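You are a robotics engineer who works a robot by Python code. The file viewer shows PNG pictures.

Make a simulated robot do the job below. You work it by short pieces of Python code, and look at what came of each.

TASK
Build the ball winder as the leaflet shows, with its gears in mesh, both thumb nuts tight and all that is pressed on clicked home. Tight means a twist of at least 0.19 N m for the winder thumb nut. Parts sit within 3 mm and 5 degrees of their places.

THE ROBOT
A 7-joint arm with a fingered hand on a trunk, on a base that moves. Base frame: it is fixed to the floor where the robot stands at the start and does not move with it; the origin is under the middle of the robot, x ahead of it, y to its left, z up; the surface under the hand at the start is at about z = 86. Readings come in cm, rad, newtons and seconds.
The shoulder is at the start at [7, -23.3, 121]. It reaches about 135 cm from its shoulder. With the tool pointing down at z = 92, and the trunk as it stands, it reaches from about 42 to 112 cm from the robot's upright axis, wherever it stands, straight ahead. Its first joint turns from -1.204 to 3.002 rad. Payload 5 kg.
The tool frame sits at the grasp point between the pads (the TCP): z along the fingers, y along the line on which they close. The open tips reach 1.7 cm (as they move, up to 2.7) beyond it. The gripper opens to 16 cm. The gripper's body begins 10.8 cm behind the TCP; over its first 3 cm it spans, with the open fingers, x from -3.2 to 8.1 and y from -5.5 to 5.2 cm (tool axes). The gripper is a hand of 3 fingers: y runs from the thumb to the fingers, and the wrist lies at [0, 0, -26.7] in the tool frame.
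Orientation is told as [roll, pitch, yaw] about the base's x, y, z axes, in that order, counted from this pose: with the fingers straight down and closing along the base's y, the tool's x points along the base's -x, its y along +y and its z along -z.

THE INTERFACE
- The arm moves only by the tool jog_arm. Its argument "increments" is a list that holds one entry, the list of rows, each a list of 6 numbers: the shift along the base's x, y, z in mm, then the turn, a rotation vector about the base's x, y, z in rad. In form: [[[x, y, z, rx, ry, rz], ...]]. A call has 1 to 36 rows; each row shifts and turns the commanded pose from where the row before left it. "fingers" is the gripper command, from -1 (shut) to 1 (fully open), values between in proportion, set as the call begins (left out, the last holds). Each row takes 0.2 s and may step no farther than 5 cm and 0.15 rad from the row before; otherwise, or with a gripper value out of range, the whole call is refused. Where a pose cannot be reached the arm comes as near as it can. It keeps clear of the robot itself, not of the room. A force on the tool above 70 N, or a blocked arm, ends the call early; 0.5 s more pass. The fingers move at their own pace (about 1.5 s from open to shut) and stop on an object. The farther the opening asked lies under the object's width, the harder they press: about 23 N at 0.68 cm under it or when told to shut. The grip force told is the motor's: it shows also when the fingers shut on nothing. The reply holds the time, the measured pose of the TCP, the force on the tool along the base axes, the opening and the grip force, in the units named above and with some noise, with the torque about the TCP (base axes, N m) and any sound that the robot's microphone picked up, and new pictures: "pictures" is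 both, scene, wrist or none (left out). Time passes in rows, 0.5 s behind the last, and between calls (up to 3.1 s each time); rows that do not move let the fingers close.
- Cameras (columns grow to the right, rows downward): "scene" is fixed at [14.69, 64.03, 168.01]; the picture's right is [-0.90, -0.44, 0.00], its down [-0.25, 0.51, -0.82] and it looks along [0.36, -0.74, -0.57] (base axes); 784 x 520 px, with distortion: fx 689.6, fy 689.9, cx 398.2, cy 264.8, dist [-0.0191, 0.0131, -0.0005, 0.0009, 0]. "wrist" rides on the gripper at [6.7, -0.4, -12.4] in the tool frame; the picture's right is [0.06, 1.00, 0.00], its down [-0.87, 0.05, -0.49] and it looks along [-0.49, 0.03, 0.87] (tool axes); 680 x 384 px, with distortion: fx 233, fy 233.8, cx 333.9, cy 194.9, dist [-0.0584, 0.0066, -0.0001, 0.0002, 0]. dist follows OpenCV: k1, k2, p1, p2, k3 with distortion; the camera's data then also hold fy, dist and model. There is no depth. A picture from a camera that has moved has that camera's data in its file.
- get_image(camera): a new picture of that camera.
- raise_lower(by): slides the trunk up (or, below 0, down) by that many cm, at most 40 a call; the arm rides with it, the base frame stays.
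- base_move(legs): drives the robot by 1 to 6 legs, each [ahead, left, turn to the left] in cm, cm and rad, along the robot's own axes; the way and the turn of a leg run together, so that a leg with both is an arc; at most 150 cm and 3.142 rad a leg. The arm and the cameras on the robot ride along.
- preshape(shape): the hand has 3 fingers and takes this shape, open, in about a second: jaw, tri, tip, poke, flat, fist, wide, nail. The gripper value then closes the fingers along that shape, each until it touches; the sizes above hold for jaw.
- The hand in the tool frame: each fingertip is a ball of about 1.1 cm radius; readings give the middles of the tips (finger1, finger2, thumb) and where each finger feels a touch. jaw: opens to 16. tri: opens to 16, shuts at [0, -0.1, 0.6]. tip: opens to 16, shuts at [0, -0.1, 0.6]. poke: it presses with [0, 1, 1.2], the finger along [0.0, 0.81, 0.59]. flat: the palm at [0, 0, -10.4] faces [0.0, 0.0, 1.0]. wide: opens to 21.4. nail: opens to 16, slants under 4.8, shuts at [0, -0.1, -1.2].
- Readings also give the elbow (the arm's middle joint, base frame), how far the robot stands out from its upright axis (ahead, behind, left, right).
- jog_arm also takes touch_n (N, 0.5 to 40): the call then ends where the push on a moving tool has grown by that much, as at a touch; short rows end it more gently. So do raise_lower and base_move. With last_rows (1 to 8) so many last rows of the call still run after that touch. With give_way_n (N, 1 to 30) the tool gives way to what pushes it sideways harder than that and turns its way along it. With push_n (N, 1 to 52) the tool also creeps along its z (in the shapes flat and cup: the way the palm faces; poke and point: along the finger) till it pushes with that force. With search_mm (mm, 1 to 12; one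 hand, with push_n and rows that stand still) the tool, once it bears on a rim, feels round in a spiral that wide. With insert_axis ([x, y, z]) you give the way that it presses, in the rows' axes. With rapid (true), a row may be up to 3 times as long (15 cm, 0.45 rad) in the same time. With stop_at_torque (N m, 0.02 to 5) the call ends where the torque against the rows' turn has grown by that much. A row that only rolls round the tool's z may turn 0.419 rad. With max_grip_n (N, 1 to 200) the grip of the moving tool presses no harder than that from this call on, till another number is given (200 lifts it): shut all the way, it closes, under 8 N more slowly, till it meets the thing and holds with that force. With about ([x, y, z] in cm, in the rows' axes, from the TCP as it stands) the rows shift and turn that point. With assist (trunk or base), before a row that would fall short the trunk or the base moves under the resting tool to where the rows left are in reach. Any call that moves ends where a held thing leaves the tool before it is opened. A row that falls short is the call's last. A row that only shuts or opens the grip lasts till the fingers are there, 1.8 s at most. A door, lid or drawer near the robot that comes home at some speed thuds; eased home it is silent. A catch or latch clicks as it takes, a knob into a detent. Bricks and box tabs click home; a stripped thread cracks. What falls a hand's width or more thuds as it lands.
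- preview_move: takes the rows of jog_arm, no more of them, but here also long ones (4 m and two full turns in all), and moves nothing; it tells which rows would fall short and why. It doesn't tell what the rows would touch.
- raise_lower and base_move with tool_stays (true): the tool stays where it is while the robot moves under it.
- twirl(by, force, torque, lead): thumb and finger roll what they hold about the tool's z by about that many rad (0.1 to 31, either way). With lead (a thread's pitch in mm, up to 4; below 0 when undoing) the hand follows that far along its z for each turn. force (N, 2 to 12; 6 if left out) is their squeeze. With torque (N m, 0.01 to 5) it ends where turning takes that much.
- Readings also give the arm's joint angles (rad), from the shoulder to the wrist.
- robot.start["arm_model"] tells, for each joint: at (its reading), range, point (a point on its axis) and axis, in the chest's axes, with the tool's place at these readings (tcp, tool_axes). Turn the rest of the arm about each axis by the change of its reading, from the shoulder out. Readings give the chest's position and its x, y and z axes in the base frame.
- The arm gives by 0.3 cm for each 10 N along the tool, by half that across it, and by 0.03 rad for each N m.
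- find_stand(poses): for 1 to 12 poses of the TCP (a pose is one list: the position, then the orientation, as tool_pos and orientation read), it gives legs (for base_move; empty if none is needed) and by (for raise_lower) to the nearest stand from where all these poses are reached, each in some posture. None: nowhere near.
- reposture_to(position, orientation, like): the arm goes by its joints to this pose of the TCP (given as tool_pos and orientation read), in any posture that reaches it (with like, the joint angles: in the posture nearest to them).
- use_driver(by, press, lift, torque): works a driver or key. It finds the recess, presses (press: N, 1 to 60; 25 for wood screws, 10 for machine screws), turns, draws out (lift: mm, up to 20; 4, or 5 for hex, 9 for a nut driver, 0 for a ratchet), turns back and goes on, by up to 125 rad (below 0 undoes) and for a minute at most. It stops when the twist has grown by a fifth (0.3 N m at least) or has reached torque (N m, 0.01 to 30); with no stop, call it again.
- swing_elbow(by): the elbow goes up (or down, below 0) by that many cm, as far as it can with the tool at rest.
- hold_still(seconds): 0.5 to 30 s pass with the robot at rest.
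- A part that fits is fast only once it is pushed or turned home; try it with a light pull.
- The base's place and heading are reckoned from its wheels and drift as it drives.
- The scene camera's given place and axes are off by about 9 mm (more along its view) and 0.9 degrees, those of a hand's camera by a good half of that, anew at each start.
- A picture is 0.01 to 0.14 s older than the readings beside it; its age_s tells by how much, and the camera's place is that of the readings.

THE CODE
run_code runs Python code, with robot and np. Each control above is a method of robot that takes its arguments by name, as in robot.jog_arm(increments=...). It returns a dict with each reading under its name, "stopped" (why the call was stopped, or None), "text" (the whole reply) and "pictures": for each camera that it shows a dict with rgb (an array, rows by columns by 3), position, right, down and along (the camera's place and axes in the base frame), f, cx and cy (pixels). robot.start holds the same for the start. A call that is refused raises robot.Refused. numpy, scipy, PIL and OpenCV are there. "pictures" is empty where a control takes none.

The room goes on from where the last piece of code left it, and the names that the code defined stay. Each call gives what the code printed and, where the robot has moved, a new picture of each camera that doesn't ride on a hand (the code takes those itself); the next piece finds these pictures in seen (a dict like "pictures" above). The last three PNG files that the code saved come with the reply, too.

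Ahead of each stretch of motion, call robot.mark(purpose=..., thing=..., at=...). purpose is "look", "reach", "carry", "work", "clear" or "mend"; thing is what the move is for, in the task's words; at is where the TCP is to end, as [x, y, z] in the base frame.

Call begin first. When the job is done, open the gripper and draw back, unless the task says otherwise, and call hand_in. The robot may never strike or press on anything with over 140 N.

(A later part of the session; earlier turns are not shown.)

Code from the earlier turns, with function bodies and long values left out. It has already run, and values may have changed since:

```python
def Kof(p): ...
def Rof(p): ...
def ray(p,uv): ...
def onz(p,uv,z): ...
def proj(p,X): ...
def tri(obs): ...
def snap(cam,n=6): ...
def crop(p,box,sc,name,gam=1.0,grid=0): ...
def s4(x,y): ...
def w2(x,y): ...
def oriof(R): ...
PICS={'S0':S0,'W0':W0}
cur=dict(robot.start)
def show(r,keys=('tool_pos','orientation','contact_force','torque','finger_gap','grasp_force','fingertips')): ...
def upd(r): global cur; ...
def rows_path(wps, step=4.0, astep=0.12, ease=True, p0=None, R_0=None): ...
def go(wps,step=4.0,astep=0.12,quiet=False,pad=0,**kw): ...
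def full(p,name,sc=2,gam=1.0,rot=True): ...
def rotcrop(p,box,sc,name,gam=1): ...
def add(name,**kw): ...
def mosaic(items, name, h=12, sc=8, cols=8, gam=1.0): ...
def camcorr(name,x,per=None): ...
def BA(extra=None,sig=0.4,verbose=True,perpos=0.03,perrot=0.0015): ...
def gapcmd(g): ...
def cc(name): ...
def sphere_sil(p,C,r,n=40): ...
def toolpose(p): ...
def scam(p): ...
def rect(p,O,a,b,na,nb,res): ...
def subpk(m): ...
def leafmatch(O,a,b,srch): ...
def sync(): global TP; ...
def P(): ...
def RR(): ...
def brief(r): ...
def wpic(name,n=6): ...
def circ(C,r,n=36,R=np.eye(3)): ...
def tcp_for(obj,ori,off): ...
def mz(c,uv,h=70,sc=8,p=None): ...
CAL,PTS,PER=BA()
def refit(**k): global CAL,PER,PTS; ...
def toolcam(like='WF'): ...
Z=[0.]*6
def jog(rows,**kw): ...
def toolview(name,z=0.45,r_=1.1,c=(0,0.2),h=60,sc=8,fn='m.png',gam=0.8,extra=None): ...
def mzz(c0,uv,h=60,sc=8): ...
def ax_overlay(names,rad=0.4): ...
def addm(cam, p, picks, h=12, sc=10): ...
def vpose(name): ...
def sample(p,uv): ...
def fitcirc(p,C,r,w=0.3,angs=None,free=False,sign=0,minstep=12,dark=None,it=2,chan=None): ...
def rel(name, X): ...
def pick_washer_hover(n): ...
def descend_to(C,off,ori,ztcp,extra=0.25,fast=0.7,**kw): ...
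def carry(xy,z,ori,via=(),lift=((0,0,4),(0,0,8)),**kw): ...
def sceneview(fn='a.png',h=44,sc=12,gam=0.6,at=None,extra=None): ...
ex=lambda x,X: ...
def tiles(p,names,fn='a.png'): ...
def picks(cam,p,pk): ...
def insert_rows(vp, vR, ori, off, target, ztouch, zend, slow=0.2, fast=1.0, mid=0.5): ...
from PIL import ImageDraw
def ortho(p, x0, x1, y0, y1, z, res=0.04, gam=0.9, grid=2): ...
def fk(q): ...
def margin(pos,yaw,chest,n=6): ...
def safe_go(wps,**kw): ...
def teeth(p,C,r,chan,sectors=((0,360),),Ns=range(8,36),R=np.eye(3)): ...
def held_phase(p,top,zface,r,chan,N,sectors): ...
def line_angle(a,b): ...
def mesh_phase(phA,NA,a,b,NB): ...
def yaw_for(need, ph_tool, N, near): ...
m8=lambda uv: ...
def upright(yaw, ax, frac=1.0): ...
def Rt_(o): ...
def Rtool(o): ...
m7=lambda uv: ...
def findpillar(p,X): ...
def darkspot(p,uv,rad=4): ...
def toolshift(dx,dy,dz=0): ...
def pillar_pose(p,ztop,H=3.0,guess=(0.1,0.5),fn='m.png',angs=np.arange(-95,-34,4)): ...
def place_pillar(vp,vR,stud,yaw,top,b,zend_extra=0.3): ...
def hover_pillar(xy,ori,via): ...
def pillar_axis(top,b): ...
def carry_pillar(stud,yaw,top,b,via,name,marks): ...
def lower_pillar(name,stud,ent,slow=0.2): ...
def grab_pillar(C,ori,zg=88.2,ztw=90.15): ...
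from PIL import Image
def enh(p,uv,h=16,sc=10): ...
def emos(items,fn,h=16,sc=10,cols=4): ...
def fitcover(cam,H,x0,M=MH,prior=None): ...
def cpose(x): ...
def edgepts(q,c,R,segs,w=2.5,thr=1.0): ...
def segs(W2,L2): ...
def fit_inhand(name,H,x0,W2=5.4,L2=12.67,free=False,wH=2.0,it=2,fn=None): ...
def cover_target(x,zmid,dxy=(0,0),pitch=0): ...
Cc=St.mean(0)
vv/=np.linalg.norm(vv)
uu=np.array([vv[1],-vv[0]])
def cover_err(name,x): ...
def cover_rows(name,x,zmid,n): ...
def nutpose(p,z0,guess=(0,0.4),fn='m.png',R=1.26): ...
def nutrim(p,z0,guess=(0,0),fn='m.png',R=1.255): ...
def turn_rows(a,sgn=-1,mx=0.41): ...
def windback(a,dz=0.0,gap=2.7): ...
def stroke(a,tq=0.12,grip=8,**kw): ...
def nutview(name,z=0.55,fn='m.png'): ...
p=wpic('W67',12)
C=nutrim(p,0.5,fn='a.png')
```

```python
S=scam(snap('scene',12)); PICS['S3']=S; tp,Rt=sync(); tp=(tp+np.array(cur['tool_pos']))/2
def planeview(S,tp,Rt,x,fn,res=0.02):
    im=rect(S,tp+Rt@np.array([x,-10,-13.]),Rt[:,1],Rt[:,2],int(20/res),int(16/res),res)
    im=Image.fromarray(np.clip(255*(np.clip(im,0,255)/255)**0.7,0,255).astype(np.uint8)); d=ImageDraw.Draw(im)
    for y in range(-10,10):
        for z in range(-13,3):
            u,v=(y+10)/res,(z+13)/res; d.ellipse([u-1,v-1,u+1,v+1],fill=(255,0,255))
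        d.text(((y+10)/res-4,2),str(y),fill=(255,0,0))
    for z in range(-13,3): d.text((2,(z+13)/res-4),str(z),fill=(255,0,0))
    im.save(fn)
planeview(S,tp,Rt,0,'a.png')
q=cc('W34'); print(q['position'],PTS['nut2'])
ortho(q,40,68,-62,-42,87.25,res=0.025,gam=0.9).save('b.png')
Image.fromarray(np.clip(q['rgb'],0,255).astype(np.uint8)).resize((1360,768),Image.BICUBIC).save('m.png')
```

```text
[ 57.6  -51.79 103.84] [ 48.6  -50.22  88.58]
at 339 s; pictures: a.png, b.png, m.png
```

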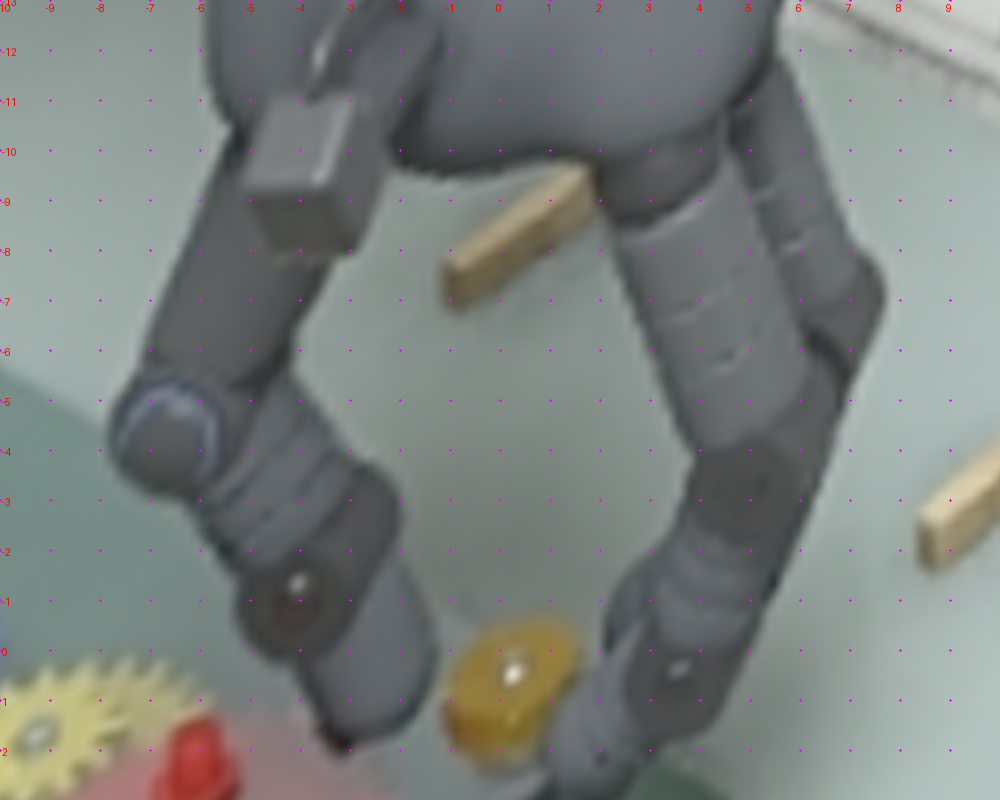

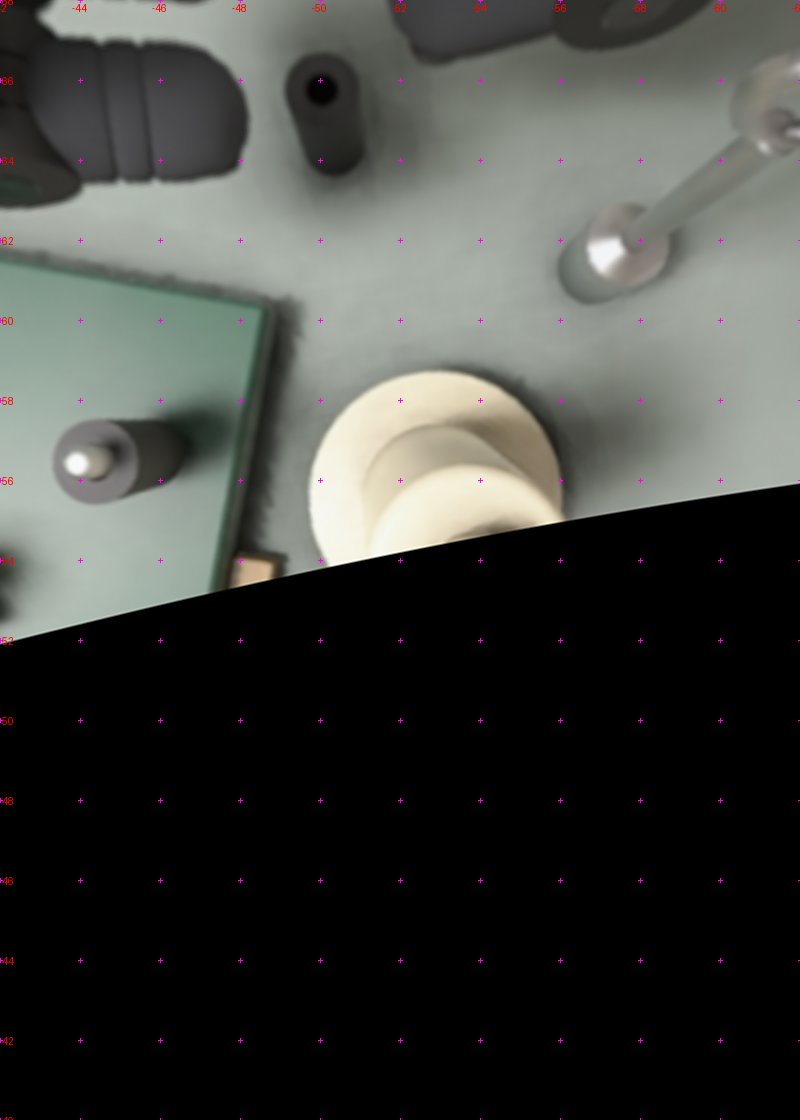

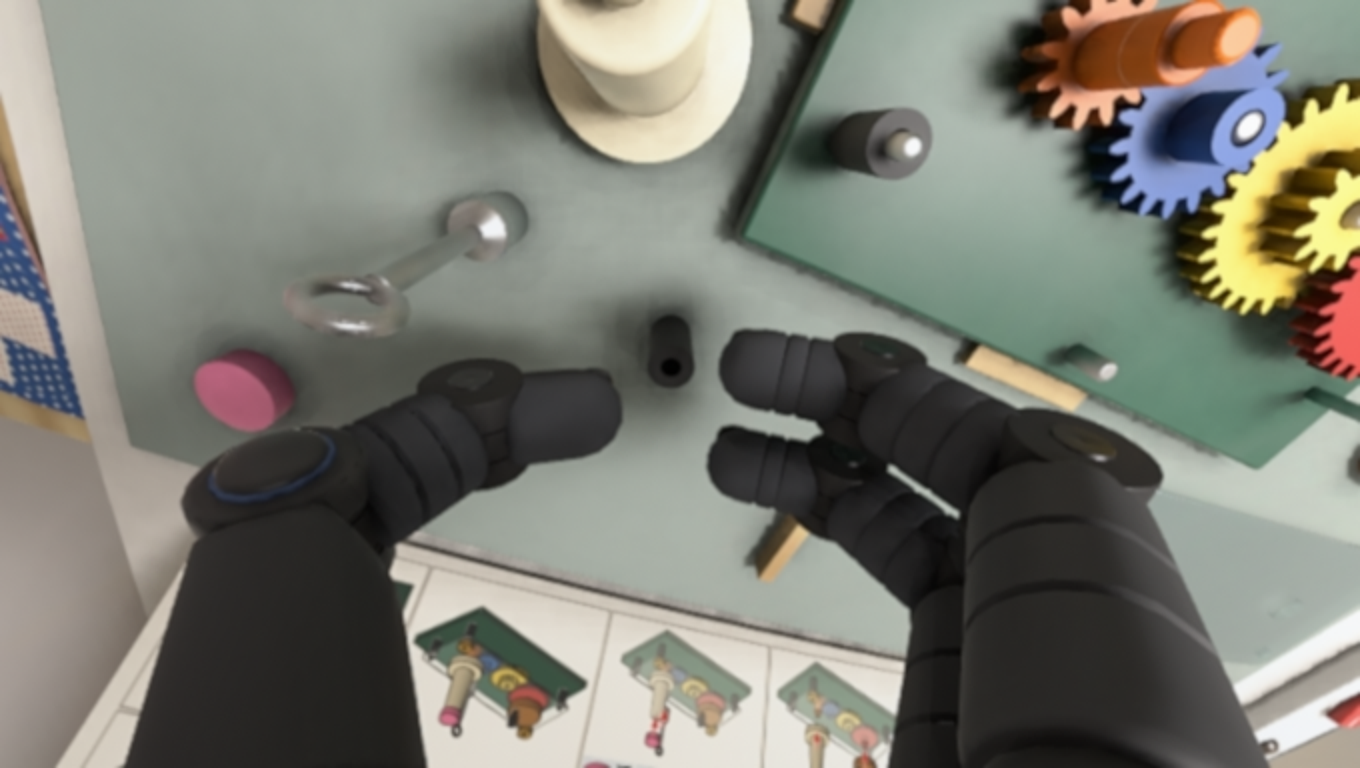

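```python
for uv in [(491.5,236),(518.5,244),(505.5,256)]: print(onz(S,np.array(uv),88.1))
for nm in PICS:
    if nm.startswith('W'):
        q=cc(nm); u=proj(q,PTS['nut2'])[0]; d=np.linalg.norm(q['position']-PTS['nut2'])
        if 10<u[0]<670 and 10<u[1]<374 and d<26: print(nm,np.round(u),round(d,1))
def handcaps(gap,shape='tip'):
    g=gap/2+1.05
    if shape=='tip':
        th=[(-g-0.05,0.48),(-g-1.0,-1.9),(-5.8-(g-2.5)*0.7,-5.4),(-3.7,-10.5)]; fi=[(g-0.05,0.63),(g+1.7,-1.5),(5.9+(g-2.5)*0.7,-5.3),(3.9,-10.5)]
    else:
        th=[(-g-0.1,-1.32),(-g-2.7,-2.7),(-g-4.3,-6.2),(-3.7,-10.5)]; fi=[(g,-1.18),(g+2.9,-2.3),(g+4.3,-6.0),(3.9,-10.5)]
    sp=[]
    for x,ch,rs,hw in [(0,th,(1.15,1.2,1.35,1.3),(0,0.45,0.5,0)),(1.5,fi,(0.92,1.0,1.15,1.15),(0,0.3,0.3,0)),(-1.5,fi,(0.92,1.0,1.15,1.15),(0,0.3,0.3,0))]:
        for i in range(3):
            for t in np.linspace(0,1,6): sp.append([x,ch[i][0]*(1-t)+ch[i+1][0]*t,ch[i][1]*(1-t)+ch[i+1][1]*t,rs[i]*(1-t)+rs[i+1]*t])
        for i in (1,2):
            for s_ in(-1,1): sp.append([x+s_*hw[i],*ch[i],rs[i]*1.08])
    for y in (-3,0,3): sp.append([0,y,-13,3.0])
    sp.append([7,-0.4,-12.5,1.8])
    return np.array(sp)
def d_cyl(X,c,r,z0,z1):
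    a=np.hypot(X[:,0]-c[0],X[:,1]-c[1])-r; b=np.maximum(z0-X[:,2],X[:,2]-z1); return np.where((a>0)&(b>0),np.hypot(a,b),np.maximum(a,b))
def d_box(X,hu,hv,z0,z1,cu=0,cv=0):
    u=(X[:,:2]-Cc)@uu-cu; v=(X[:,:2]-Cc)@vv-cv; D=np.stack([abs(u)-hu,abs(v)-hv,np.maximum(z0-X[:,2],X[:,2]-z1)],1); return np.linalg.norm(np.maximum(D,0),axis=1)+np.minimum(D.max(1),0)
OB={'cover':lambda X:d_box(X,5.41,12.75,91.4,91.9),'base':lambda X:d_box(X,7.95,13.4,87,88.58),'stop':lambda X:d_box(X,2,0.5,87,88.0,0,-14.05),
    'sFR':lambda X:np.minimum(d_cyl(X,PTS['sFR'],0.3,88,93.3),d_cyl(X,PTS['sFR'],0.8,88,91.4)),'sBR':lambda X:d_cyl(X,PTS['sBR'],0.8,88,91.4),
    'orange':lambda X:d_cyl(X,PTS['ax4'],0.5,88,93.3),
    'flange':lambda X:d_cyl(X,(55.78,-52.82),2.9,87,88.9),'cone':lambda X:np.minimum(d_cyl(X,(55.78,-52.82),1.55,87,95.4),d_cyl(X,(55.78,-52.82),0.6,87,96.7))}
def clear(tp,R,sp,OB=OB):
    X=np.array(tp)+sp[:,:3]@Rtool(R).T; return {k:float((f(X)-sp[:,3]).min()) for k,f in OB.items()}
for gap in (2.9,3.5):
    sp=handcaps(gap); res=[]
    for yaw in range(-180,180,3):
        o=[0,0,np.radians(yaw)]; tp_=tcp_for([*PTS['nut2'][:2],87.3+1.87],o,[0,0.15,0]); c=clear(tp_,o,sp); k=min(c,key=c.get); res.append((round(c[k],2),yaw,k))
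    print(gap,sorted(res)[::-1][:8])
```

```text
[ 50.74 -59.04  88.1 ]
[ 44.53 -58.53  88.1 ]
[ 45.55 -52.93  88.1 ]
W10 [388.  20.] 20.1
W25 [396.  15.] 19.2
W31 [437. 149.] 22.5
W32 [456. 160.] 20.0
W33 [323.  83.] 20.8
2.9 [(0.27, 99, 'cone'), (0.24, 102, 'stop'), (0.13, 105, 'stop'), (0.03, 108, 'stop'), (-0.03, 96, 'cone'), (-0.07, 111, 'stop'), (-0.16, 114, 'stop'), (-0.17, -147, 'cover')]
3.5 [(0.23, 99, 'cone'), (0.15, 102, 'stop'), (0.03, 105, 'stop'), (-0.08, 108, 'stop'), (-0.08, 96, 'cone'), (-0.18, 111, 'stop'), (-0.27, 114, 'stop'), (-0.28, -144, 'cone')]
at 339 s; pictures: none, as the robot has not moved
```

```python
ortho(cc('W32'),41,60,-60,-43,88.0,res=0.02,gam=0.8,grid=1).save('a.png')
ortho(cc('W33'),41,60,-60,-43,88.0,res=0.02,gam=0.8,grid=1).save('b.png')
ortho(cc('W31'),41,60,-60,-43,88.0,res=0.02,gam=0.8,grid=1).save('m.png')
for n in ['W31','W32','W33']: print(cc(n)['position'])
```

```text
[ 59.7  -52.59 108.03]
[ 60.14 -52.   104.76]
[ 48.34 -51.42 109.31]
at 339 s; pictures: a.png, b.png, m.png
```

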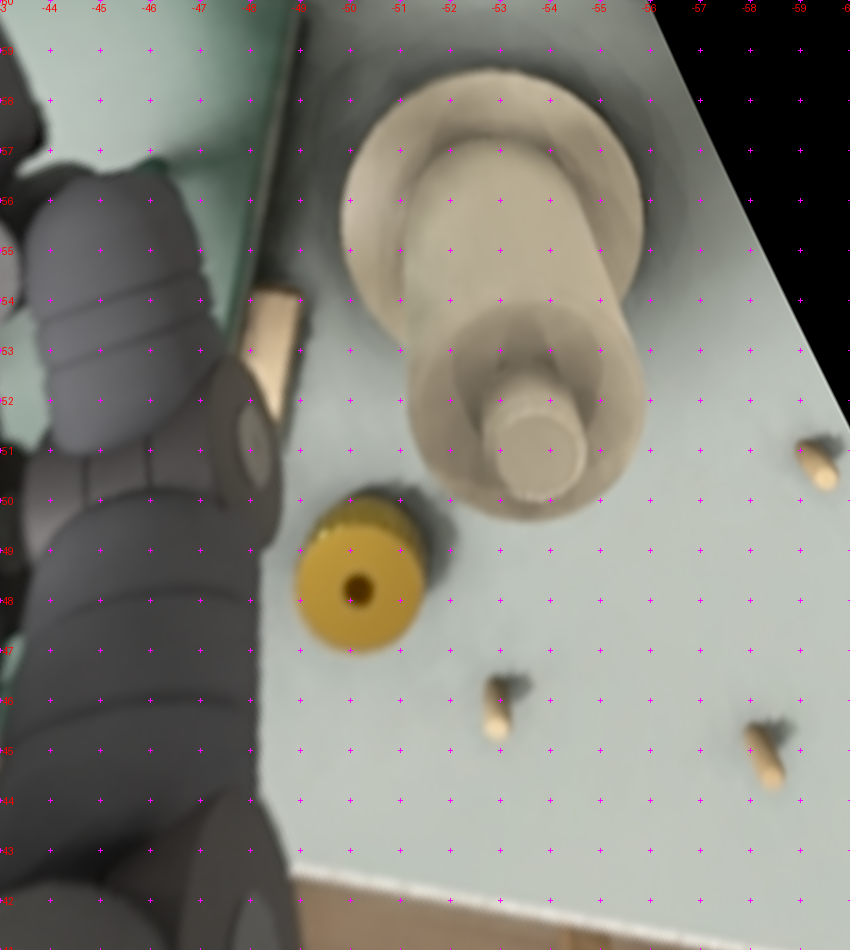

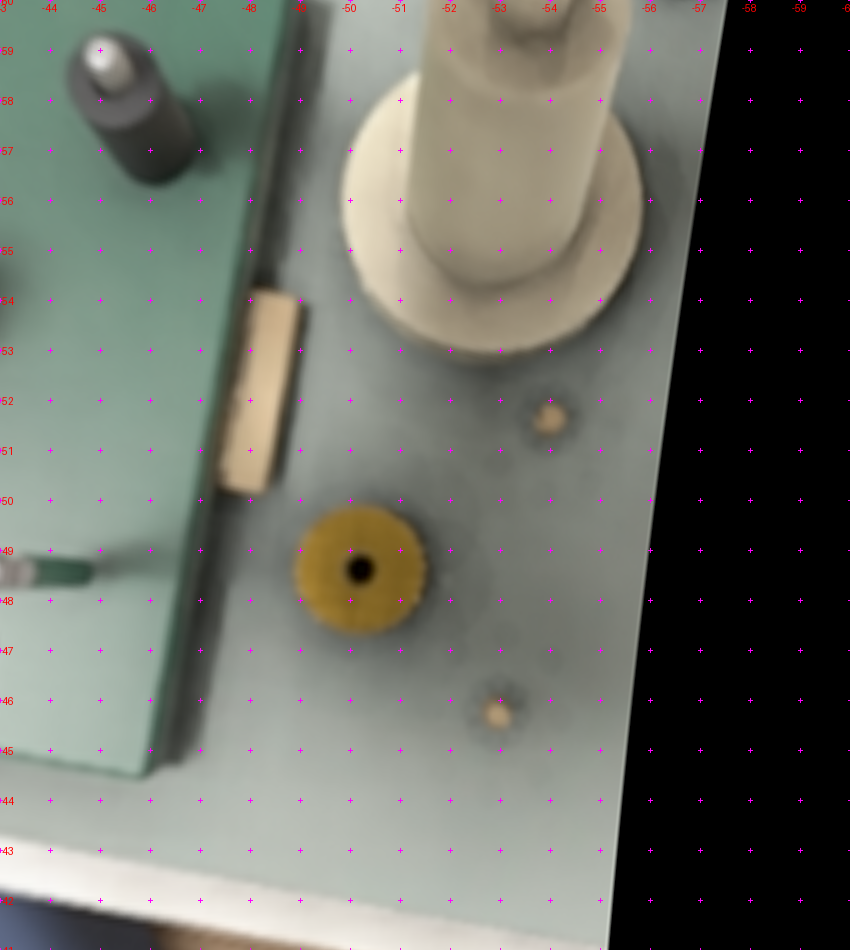

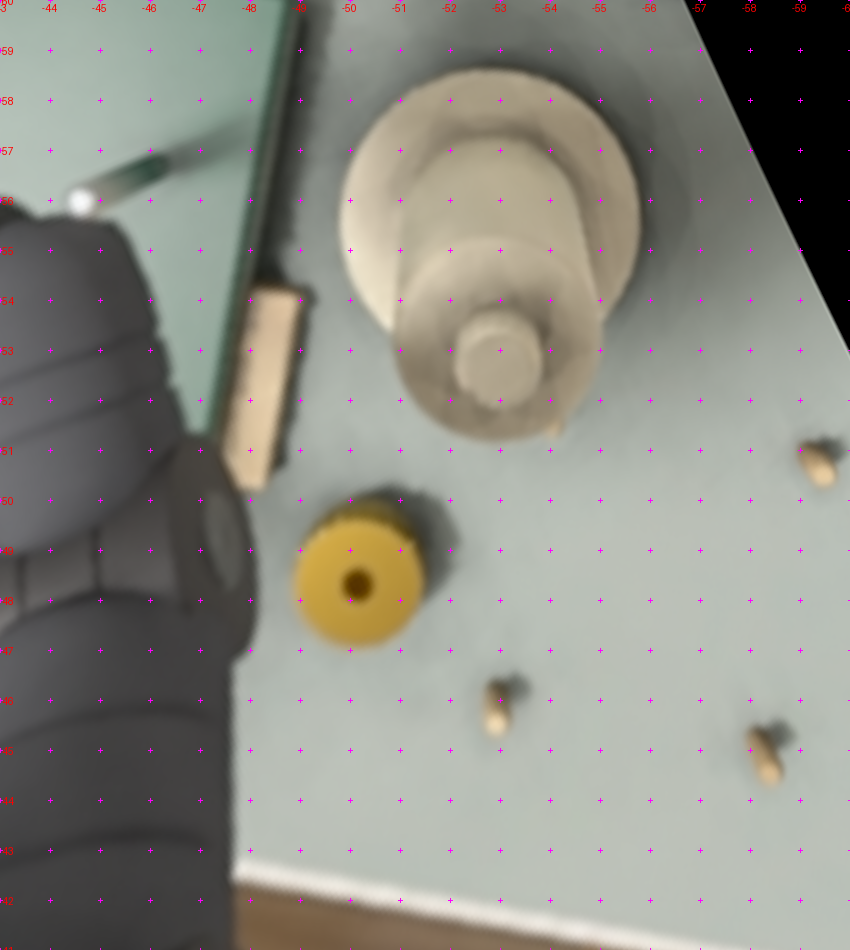

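```python
def d_cone(X,c,zb):
    r=np.interp(X[:,2],[zb+1.6,zb+8.6],[1.6,1.26]); a=np.hypot(X[:,0]-c[0],X[:,1]-c[1])-r; b=X[:,2]-(zb+8.6)
    return np.minimum(np.where((a>0)&(b>0),np.hypot(a,b),np.maximum(a,b)),d_cyl(X,c,0.5,zb,zb+9.5))
sc_=np.array([52.2,-48.2])-Cc
OB.update(stop=lambda X:d_box(X,2.05,0.45,87,88.05,sc_@uu,sc_@vv),cone=lambda X:d_cone(X,(55.78,-52.8),87.3),pegA=lambda X:d_cyl(X,(45.75,-52.95),0.25,87,88.3),pegB=lambda X:d_cyl(X,(51.62,-53.98),0.25,87,88.3))
for gap in (2.6,2.9,3.3):
    sp=handcaps(gap); g_=gap/2+1.05
    sp=np.vstack([sp,[[x_,-g_-0.75,1.7,0.2] for x_ in(-0.6,0,0.6)],[[s_*1.5+x_,g_,1.65,0.2] for s_ in(-1,1) for x_ in (-0.5,0,0.5)]]); res=[]
    for yaw in range(84,112,2):
        o=[0,0,np.radians(yaw)]; tp_=tcp_for([*PTS['nut2'][:2],87.3+1.87],o,[0,0.15,0]); c=clear(tp_,o,sp)
        print(gap,yaw,{k:round(v,2) for k,v in c.items() if v<0.7})
```

```text
2.6 84 {'cone': -0.74, 'pegA': 0.42}
2.6 86 {'cone': -0.61, 'pegA': 0.36}
2.6 88 {'cone': -0.47, 'pegA': 0.31}
2.6 90 {'stop': 0.69, 'cone': -0.31, 'pegA': 0.27}
2.6 92 {'stop': 0.61, 'cone': -0.14, 'pegA': 0.23}
2.6 94 {'stop': 0.53, 'cone': 0.03, 'pegA': 0.19}
2.6 96 {'stop': 0.45, 'cone': 0.22, 'pegA': 0.15}
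2.6 98 {'stop': 0.37, 'cone': 0.4, 'pegA': 0.12}
2.6 100 {'stop': 0.29, 'cone': 0.6, 'pegA': 0.1}
2.6 102 {'stop': 0.19, 'pegA': 0.09}
2.6 104 {'stop': 0.1, 'pegA': 0.09}
2.6 106 {'stop': 0.0, 'pegA': 0.1}
2.6 108 {'stop': -0.09, 'pegA': 0.12}
2.6 110 {'cover': 0.61, 'stop': -0.18, 'pegA': 0.16}
2.9 84 {'cone': -0.82, 'pegA': 0.39}
2.9 86 {'cone': -0.68, 'pegA': 0.32}
2.9 88 {'cone': -0.53, 'pegA': 0.26}
2.9 90 {'stop': 0.67, 'cone': -0.37, 'pegA': 0.2}
2.9 92 {'stop': 0.58, 'cone': -0.19, 'pegA': 0.16}
2.9 94 {'stop': 0.49, 'cone': -0.01, 'pegA': 0.12}
2.9 96 {'stop': 0.41, 'cone': 0.18, 'pegA': 0.09}
2.9 98 {'stop': 0.33, 'cone': 0.38, 'pegA': 0.05}
2.9 100 {'stop': 0.24, 'cone': 0.57, 'pegA': 0.02}
2.9 102 {'stop': 0.14, 'pegA': 0.0}
2.9 104 {'stop': 0.04, 'pegA': -0.0}
2.9 106 {'stop': -0.06, 'pegA': -0.0}
2.9 108 {'cover': 0.64, 'stop': -0.16, 'pegA': 0.01}
2.9 110 {'cover': 0.54, 'stop': -0.25, 'pegA': 0.04}
3.3 84 {'flange': 0.61, 'cone': -0.92, 'pegA': 0.37}
3.3 86 {'flange': 0.66, 'cone': -0.77, 'pegA': 0.28}
3.3 88 {'cone': -0.61, 'pegA': 0.21}
3.3 90 {'stop': 0.63, 'cone': -0.43, 'pegA': 0.14}
3.3 92 {'stop': 0.54, 'cone': -0.25, 'pegA': 0.07}
3.3 94 {'stop': 0.45, 'cone': -0.06, 'pegA': 0.02}
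3.3 96 {'stop': 0.36, 'cone': 0.14, 'pegA': -0.03}
3.3 98 {'stop': 0.27, 'cone': 0.34, 'pegA': -0.07}
3.3 100 {'stop': 0.17, 'cone': 0.55, 'pegA': -0.09}
3.3 102 {'stop': 0.06, 'pegA': -0.1}
3.3 104 {'stop': -0.05, 'pegA': -0.11}
3.3 106 {'cover': 0.66, 'stop': -0.15, 'pegA': -0.12}
3.3 108 {'cover': 0.55, 'stop': -0.25, 'pegA': -0.11}
3.3 110 {'cover': 0.44, 'stop': -0.35, 'pegA': -0.09}
at 339 s; pictures: none, as the robot has not moved
```

```python
ON2=[0,0,np.radians(99)]; off2=(0.08,0.3)
g=tcp_for([*PTS['nut2'][:2],89.2],ON2,[*off2,0])
robot.mark(purpose='clear',thing='thumb nut',at=[60.8,-23.8,97.0])
r=jog([[0,0,6,0,0,0],[0,0,15,0,0,0],[0,0,15,0,0,0]])
robot.mark(purpose='reach',thing='thumb nut',at=[float(v) for v in g])
safe_go([(np.array([51.5,-42.5,97.5]),ON2),(g+[0,0.5,7.0],ON2),(g+[0,0,4.2],ON2)],fingers=gapcmd(2.5),astep=0.14)
p=wpic('Wh',12)
uv=darkspot(p,proj(p,PTS['nut2'])[0],rad=8); C=onz(p,uv,88.55); print(C,PTS['nut2'])
C2,r_,pts,e=fitcirc(p,C,1.26,free=True); print(C2,r_,len(pts),e)
mosaic([(p,uv,'nut',np.vstack([proj(p,circ(C,1.26)),[uv]]))],'m.png',h=120,sc=4,gam=0.7)
sceneview('b.png',h=60,sc=8,gam=0.7,at=P()+[2,0,1]);
```

```text
t 340.3 TP [ 60.84 -23.65  97.01] [0.014, 0.006, -0.697] read [60.77, -23.56, 97.02] F [0.2, 0.4, 0.0] T [-0.02, 0.02, 0.01] gap 2.77 grip 0.1 stop None
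    fingertips: [[1.4, 2.5, 0.66], [-1.54, 2.52, 0.61], [-0.01, -2.58, 0.54]]
t 345.2 TP [ 48.87 -49.95  93.53] [0.003, -0.006, 1.729] read [48.77, -50.0, 93.34] F [-0.2, -0.9, 0.2] T [0.0, -0.03, -0.01] gap 2.59 grip 0.1 stop None
    fingertips: [[1.51, 2.32, 0.57], [-1.52, 2.32, 0.62], [-0.08, -2.35, 0.44]]
[ 48.57 -50.23  88.55] [ 48.6  -50.22  88.58]
[ 48.57 -50.23  88.55] 1.2777409692649493 48 0.008208533511359306
at 345 s; pictures: scene, m.png, b.png
```

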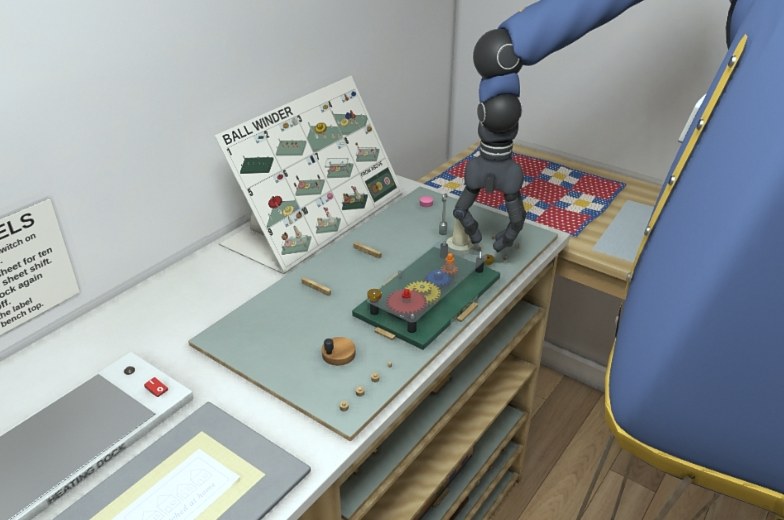

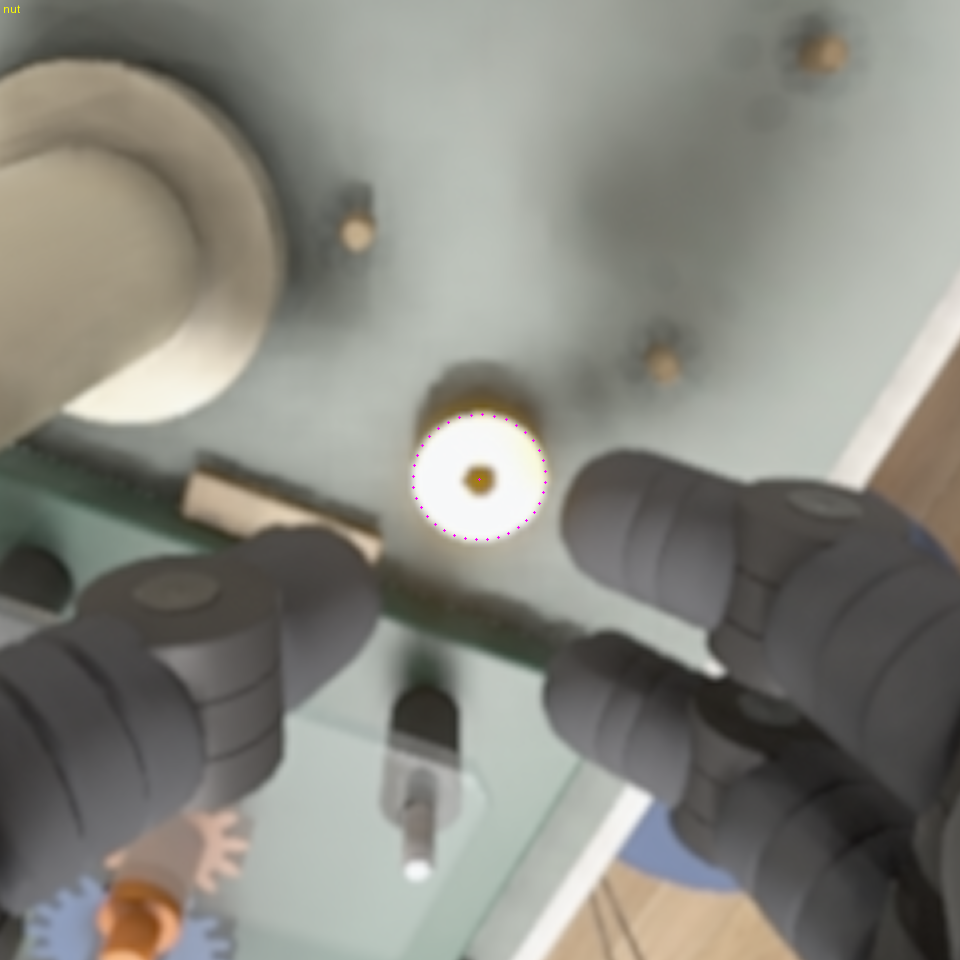

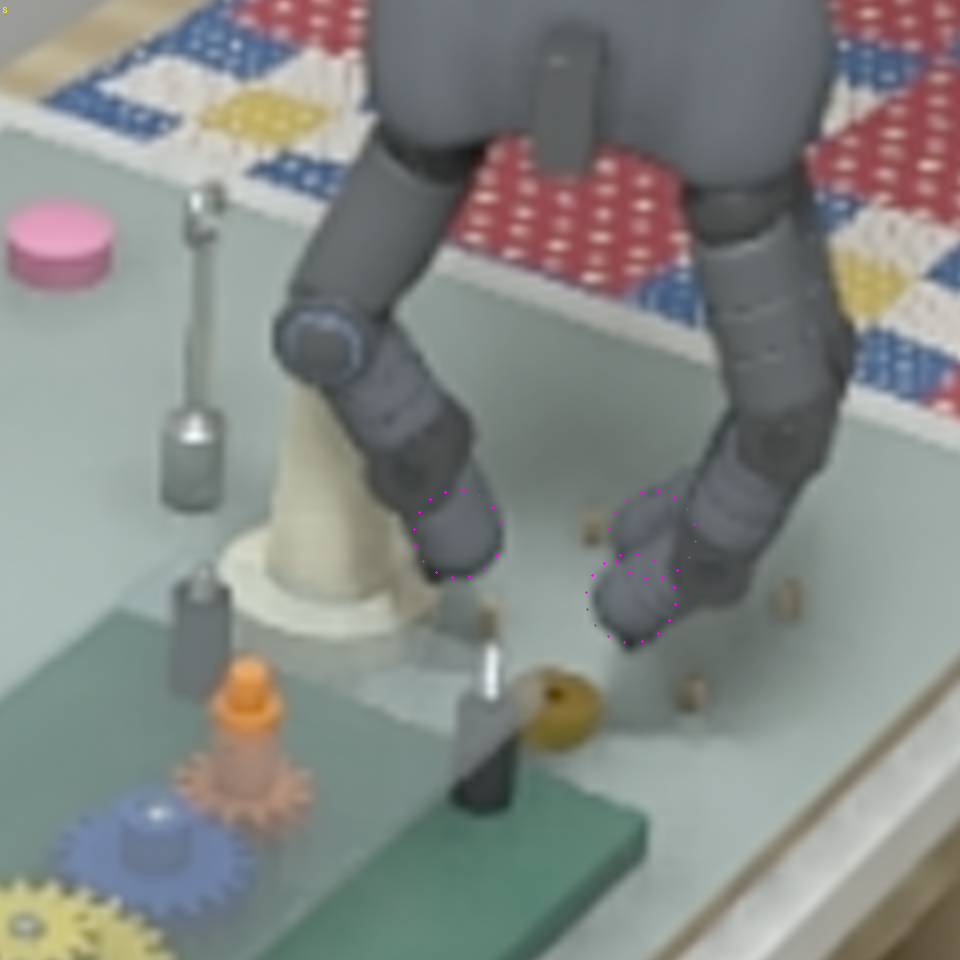

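```python
Image.fromarray(np.clip(255*(np.clip(p['rgb'],0,255)/255)**0.7,0,255).astype(np.uint8)).resize((1360,768),Image.BICUBIC).save('a.png')
Image.fromarray(np.clip(255*(np.clip(PICS['W67']['rgb'],0,255)/255)**0.7,0,255).astype(np.uint8)).resize((1360,768),Image.BICUBIC).save('b.png')
q=cc('Wh'); Ccone,rr,pts,e=fitcirc(q,[55.78,-52.8,88.9],2.88,free=True,angs=np.radians(np.arange(130,300,5))); print(Ccone,rr,len(pts),e)
```

```text
[ 55.63 -52.9   88.9 ] 2.869129379002673 34 0.006527139180658059
at 345 s; pictures: a.png, b.png
```

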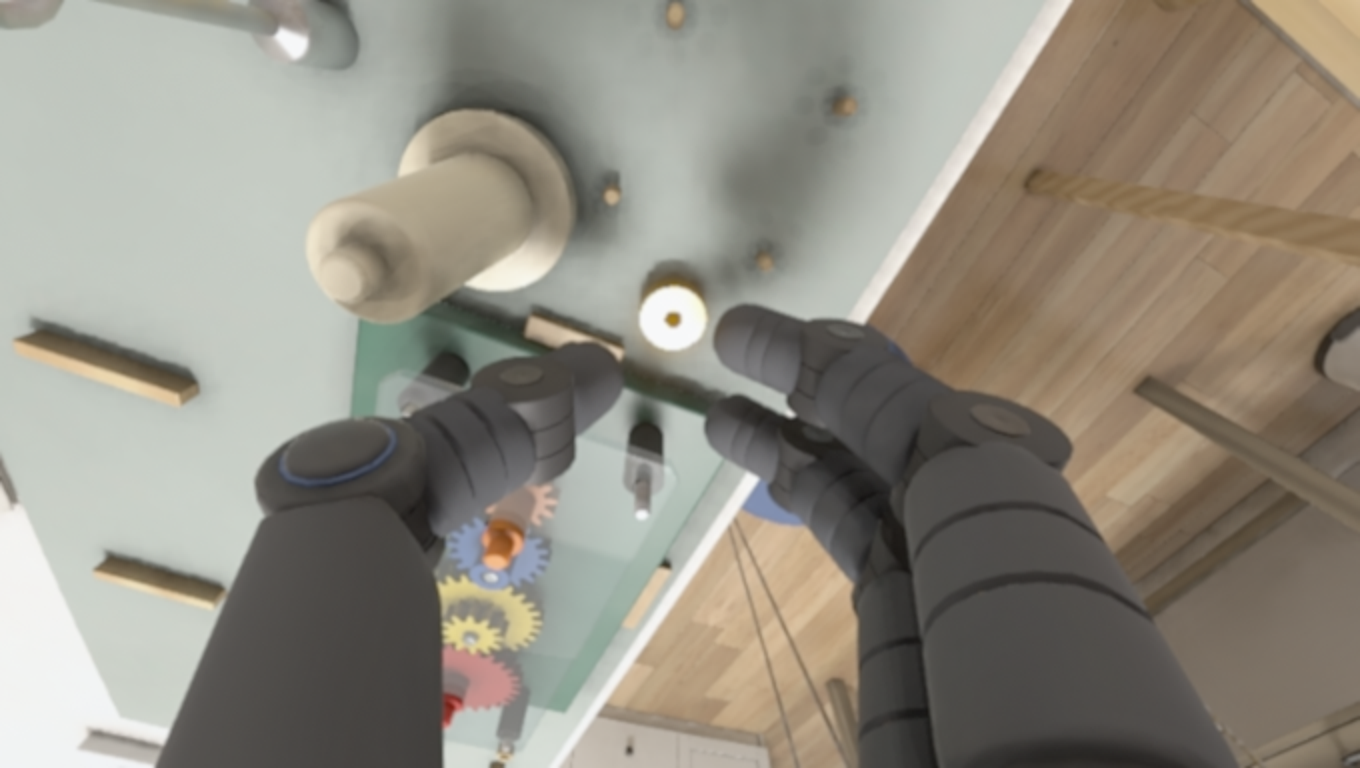

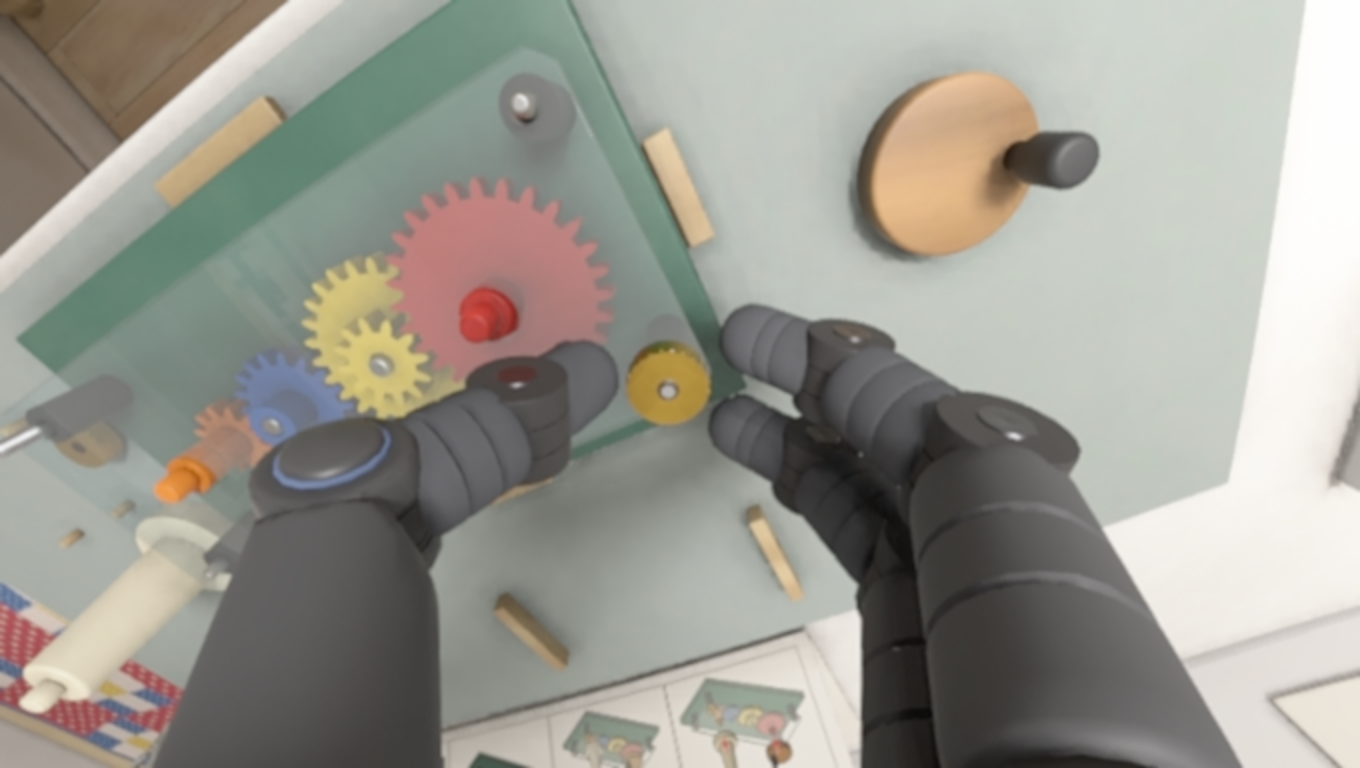

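```python
vp,vR=vpose('W67'); S3=PICS['S3']
Xring=vp+vR@np.array([0,-6.65,-4.4]); 
X,res=tri([(cc('W67'),np.array(w2(330,452))),(S3,proj(S3,tp+Rt@np.array([0,-6.65,-4.4]))[0])]); print(vR.T@(X-vp),res)
vp,vR=vpose('Wh'); q=cc('Wh')
top=onz(q,np.array(w2(345,277)),96.77); print(top,vR.T@(top-vp), vR.T@(C2-vp))
add('conetop',Wh=(345,277)) if False else None
print(PTS['conetop'])
```

```text
[ 1.52 -5.85 -5.43] [array([-0.5,  0.3]), array([-0. ,  0.1])]
[ 55.6  -52.89  96.77] [ 3.95 -6.18 -3.28] [0.26 0.32 4.98]
[ 55.7  -52.87  96.6 ]
at 345 s; pictures: none, as the robot has not moved
```

```python
ON2=[0,0,np.radians(95.5)]
r=descend_to(C2,(0.05,0.28),ON2,89.25,extra=0.3,fast=0.8,touch_n=2.2)
p=wpic('Wref',8); C=nutrim(p,0.62,guess=(0.05,0.28))
sceneview('b.png',h=60,sc=8,gam=0.7,at=P()+[2,0,3]);
```

```text
t 348.1 TP [ 48.84 -50.19  89.04] [0.001, -0.001, 1.668] read [48.56, -50.18, 88.94] F [0.3, -0.6, -0.2] T [0.01, 0.01, -0.01] gap 2.59 grip 0.0 stop stopped in row 9: the force on the tool changed by as much as was asked; the commanded pose now lies on the row's line, as far along as the tool got
    fingertips: [[1.51, 2.32, 0.57], [-1.52, 2.32, 0.62], [-0.08, -2.35, 0.44]]
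    stopped in row 9: the force on the tool changed by as much as was asked; the commanded pose now lies on the row's line, as far along as the tool got
Traceback (most recent call last):
  File "code143", line 3, in <module>
    p=wpic('Wref',8); C=nutrim(p,0.62,guess=(0.05,0.28))
                        ~~~~~~^^^^^^^^^^^^^^^^^^^^^^^^^^
  File "code126", line 11, in nutrim
    C,r_,pts,e=fitcirc(q,[guess[0],guess[1],z0],R,free=True,w=0.45,minstep=25,chan=(1,0,-1),sign=-1,it=3,angs=np.radians(np.arange(80,281,6)))
               ~~~~~~~^^^^^^^^^^^^^^^^^^^^^^^^^^^^^^^^^^^^^^^^^^^^^^^^^^^^^^^^^^^^^^^^^^^^^^^^^^^^^^^^^^^^^^^^^^^^^^^^^^^^^^^^^^^^^^^^^^^^^^^^
  File "code27", line 20, in fitcirc
    s=least_squares(lambda x:np.hypot(*(pts[:,:2]-x[:2]).T)-(x[2] if free else r),[C[0],C[1],r][:3 if free else 2],loss='cauchy',f_scale=0.03)
  File "code27", line 20, in <lambda>
    s=least_squares(lambda x:np.hypot(*(pts[:,:2]-x[:2]).T)-(x[2] if free else r),[C[0],C[1],r][:3 if free else 2],loss='cauchy',f_scale=0.03)
                                        ~~~^^^^^^
IndexError: too many indices for array: array is 1-dimensional, but 2 were indexed
at 348 s; pictures: scene
```

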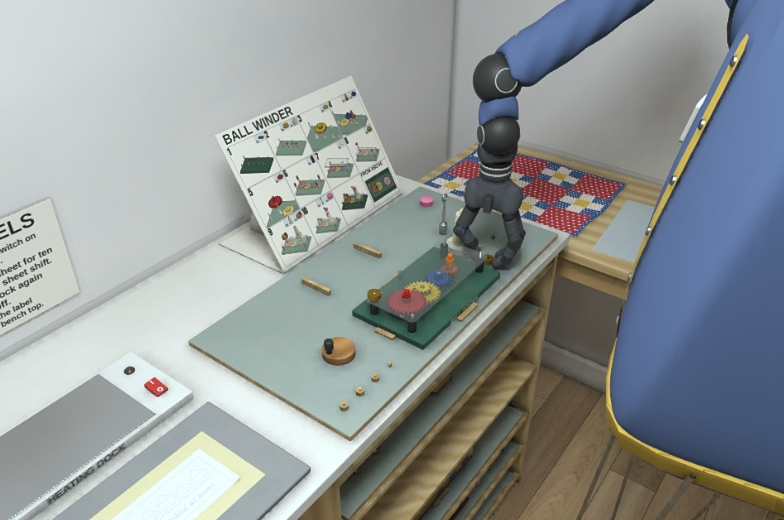

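```python
t=nutpose(p,0.55,guess=(0.05,0.28))
sceneview('b.png',h=60,sc=8,gam=0.7,at=P()+[2,0,3]);
```

```text
hole [0.12 0.2  0.55] rim [0.12 0.2  0.55] 1.27 31 0.006 z by size 0.45 [0.17 0.2  0.45]
at 348 s; pictures: m.png, b.png
```

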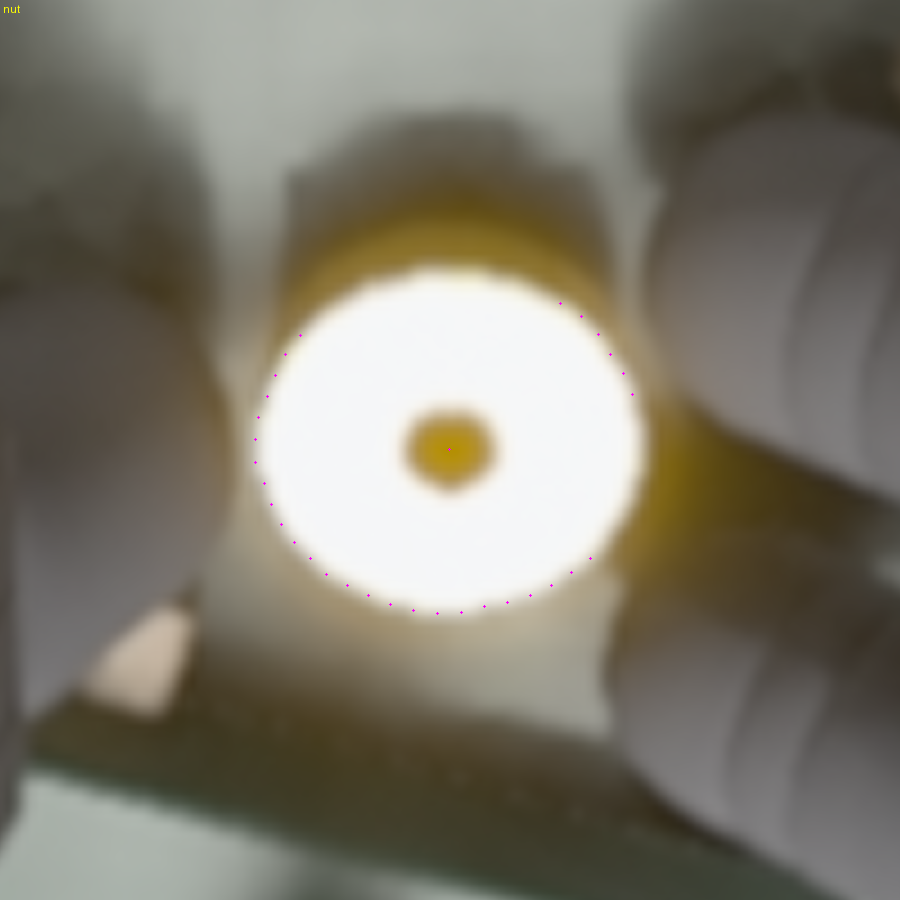

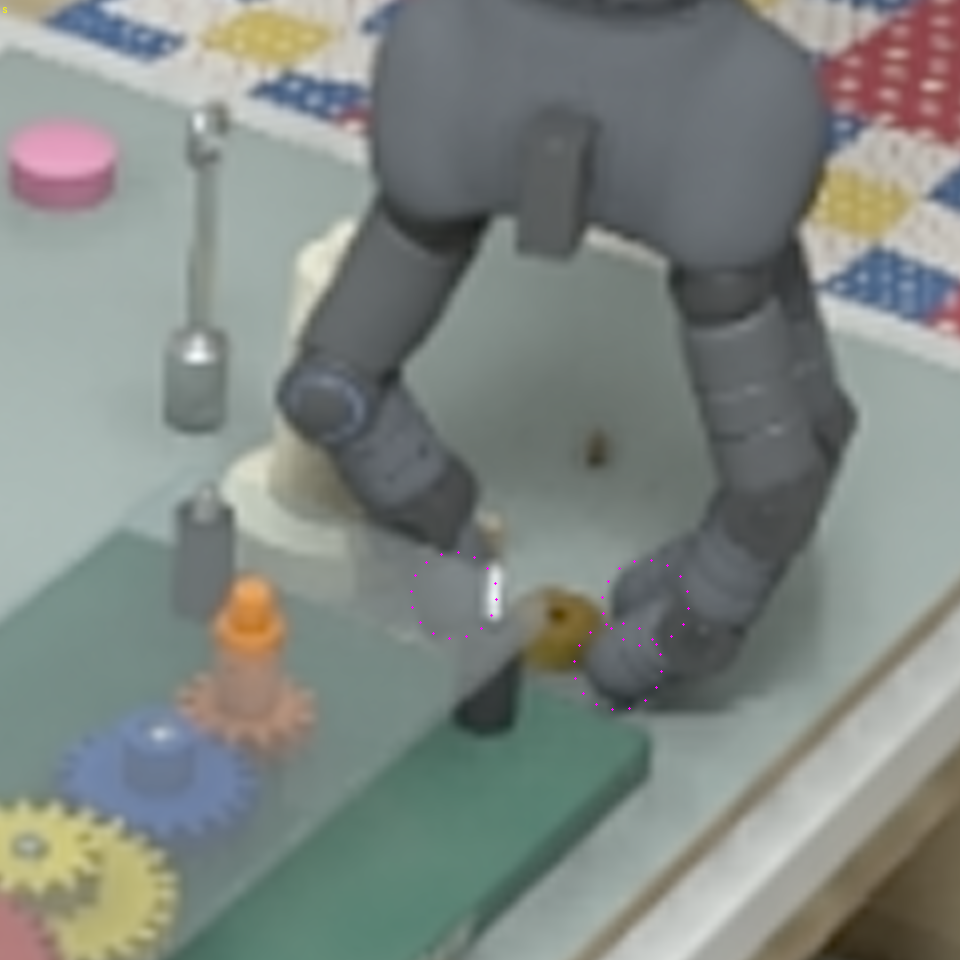

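```python
r=jog([toolshift(0.06,0,0.0),Z,Z],fingers=-1,max_grip_n=5.5); assert r['grasp_force']>3
robot.mark(purpose='carry',thing='thumb nut',at=[48.6,-44.8,94.0])
r=jog([[0,0,3,0,0,0],[0,0,5,0,0,0]])
p=wpic('W68',10); t=nutpose(p,0.58,guess=(0.05,0.2))
```

```text
t 349.4 TP [ 48.89 -50.27  89.05] [0.002, 0.0, 1.668] read [48.72, -50.32, 89.08] F [0.4, 0.1, 1.9] T [-0.01, 0.01, -0.04] gap 1.44 grip 4.1 stop None
    mean force: [-0.14, 0.16, 0.52]
    fingertips: [[1.51, 1.77, 0.66], [-1.52, 1.66, 0.62], [-0.05, -1.94, 0.52]]
    touch: [[0.74, 1.09, 0.72], [-0.88, 0.82, 0.6], [-0.07, -0.87, 0.72]]
t 350.4 TP [ 48.82 -50.38  89.91] [0.001, -0.002, 1.667] read [48.66, -50.33, 89.89] F [0.3, -0.2, -0.1] T [0.02, 0.01, -0.03] gap 1.29 grip 4.8 stop None
    fingertips: [[1.56, 1.65, 0.7], [-1.42, 1.59, 0.73], [-0.05, -1.94, 0.52]]
    touch: [[0.84, 1.03, 0.8], [-1.0, 0.95, 0.74], [0.04, -0.86, 0.65]]
hole [0.11 0.34 0.58] rim [0.1  0.33 0.58] 1.265 34 0.013 z by size 0.53 [0.14 0.34 0.53]
at 350 s; pictures: scene, m.png
```

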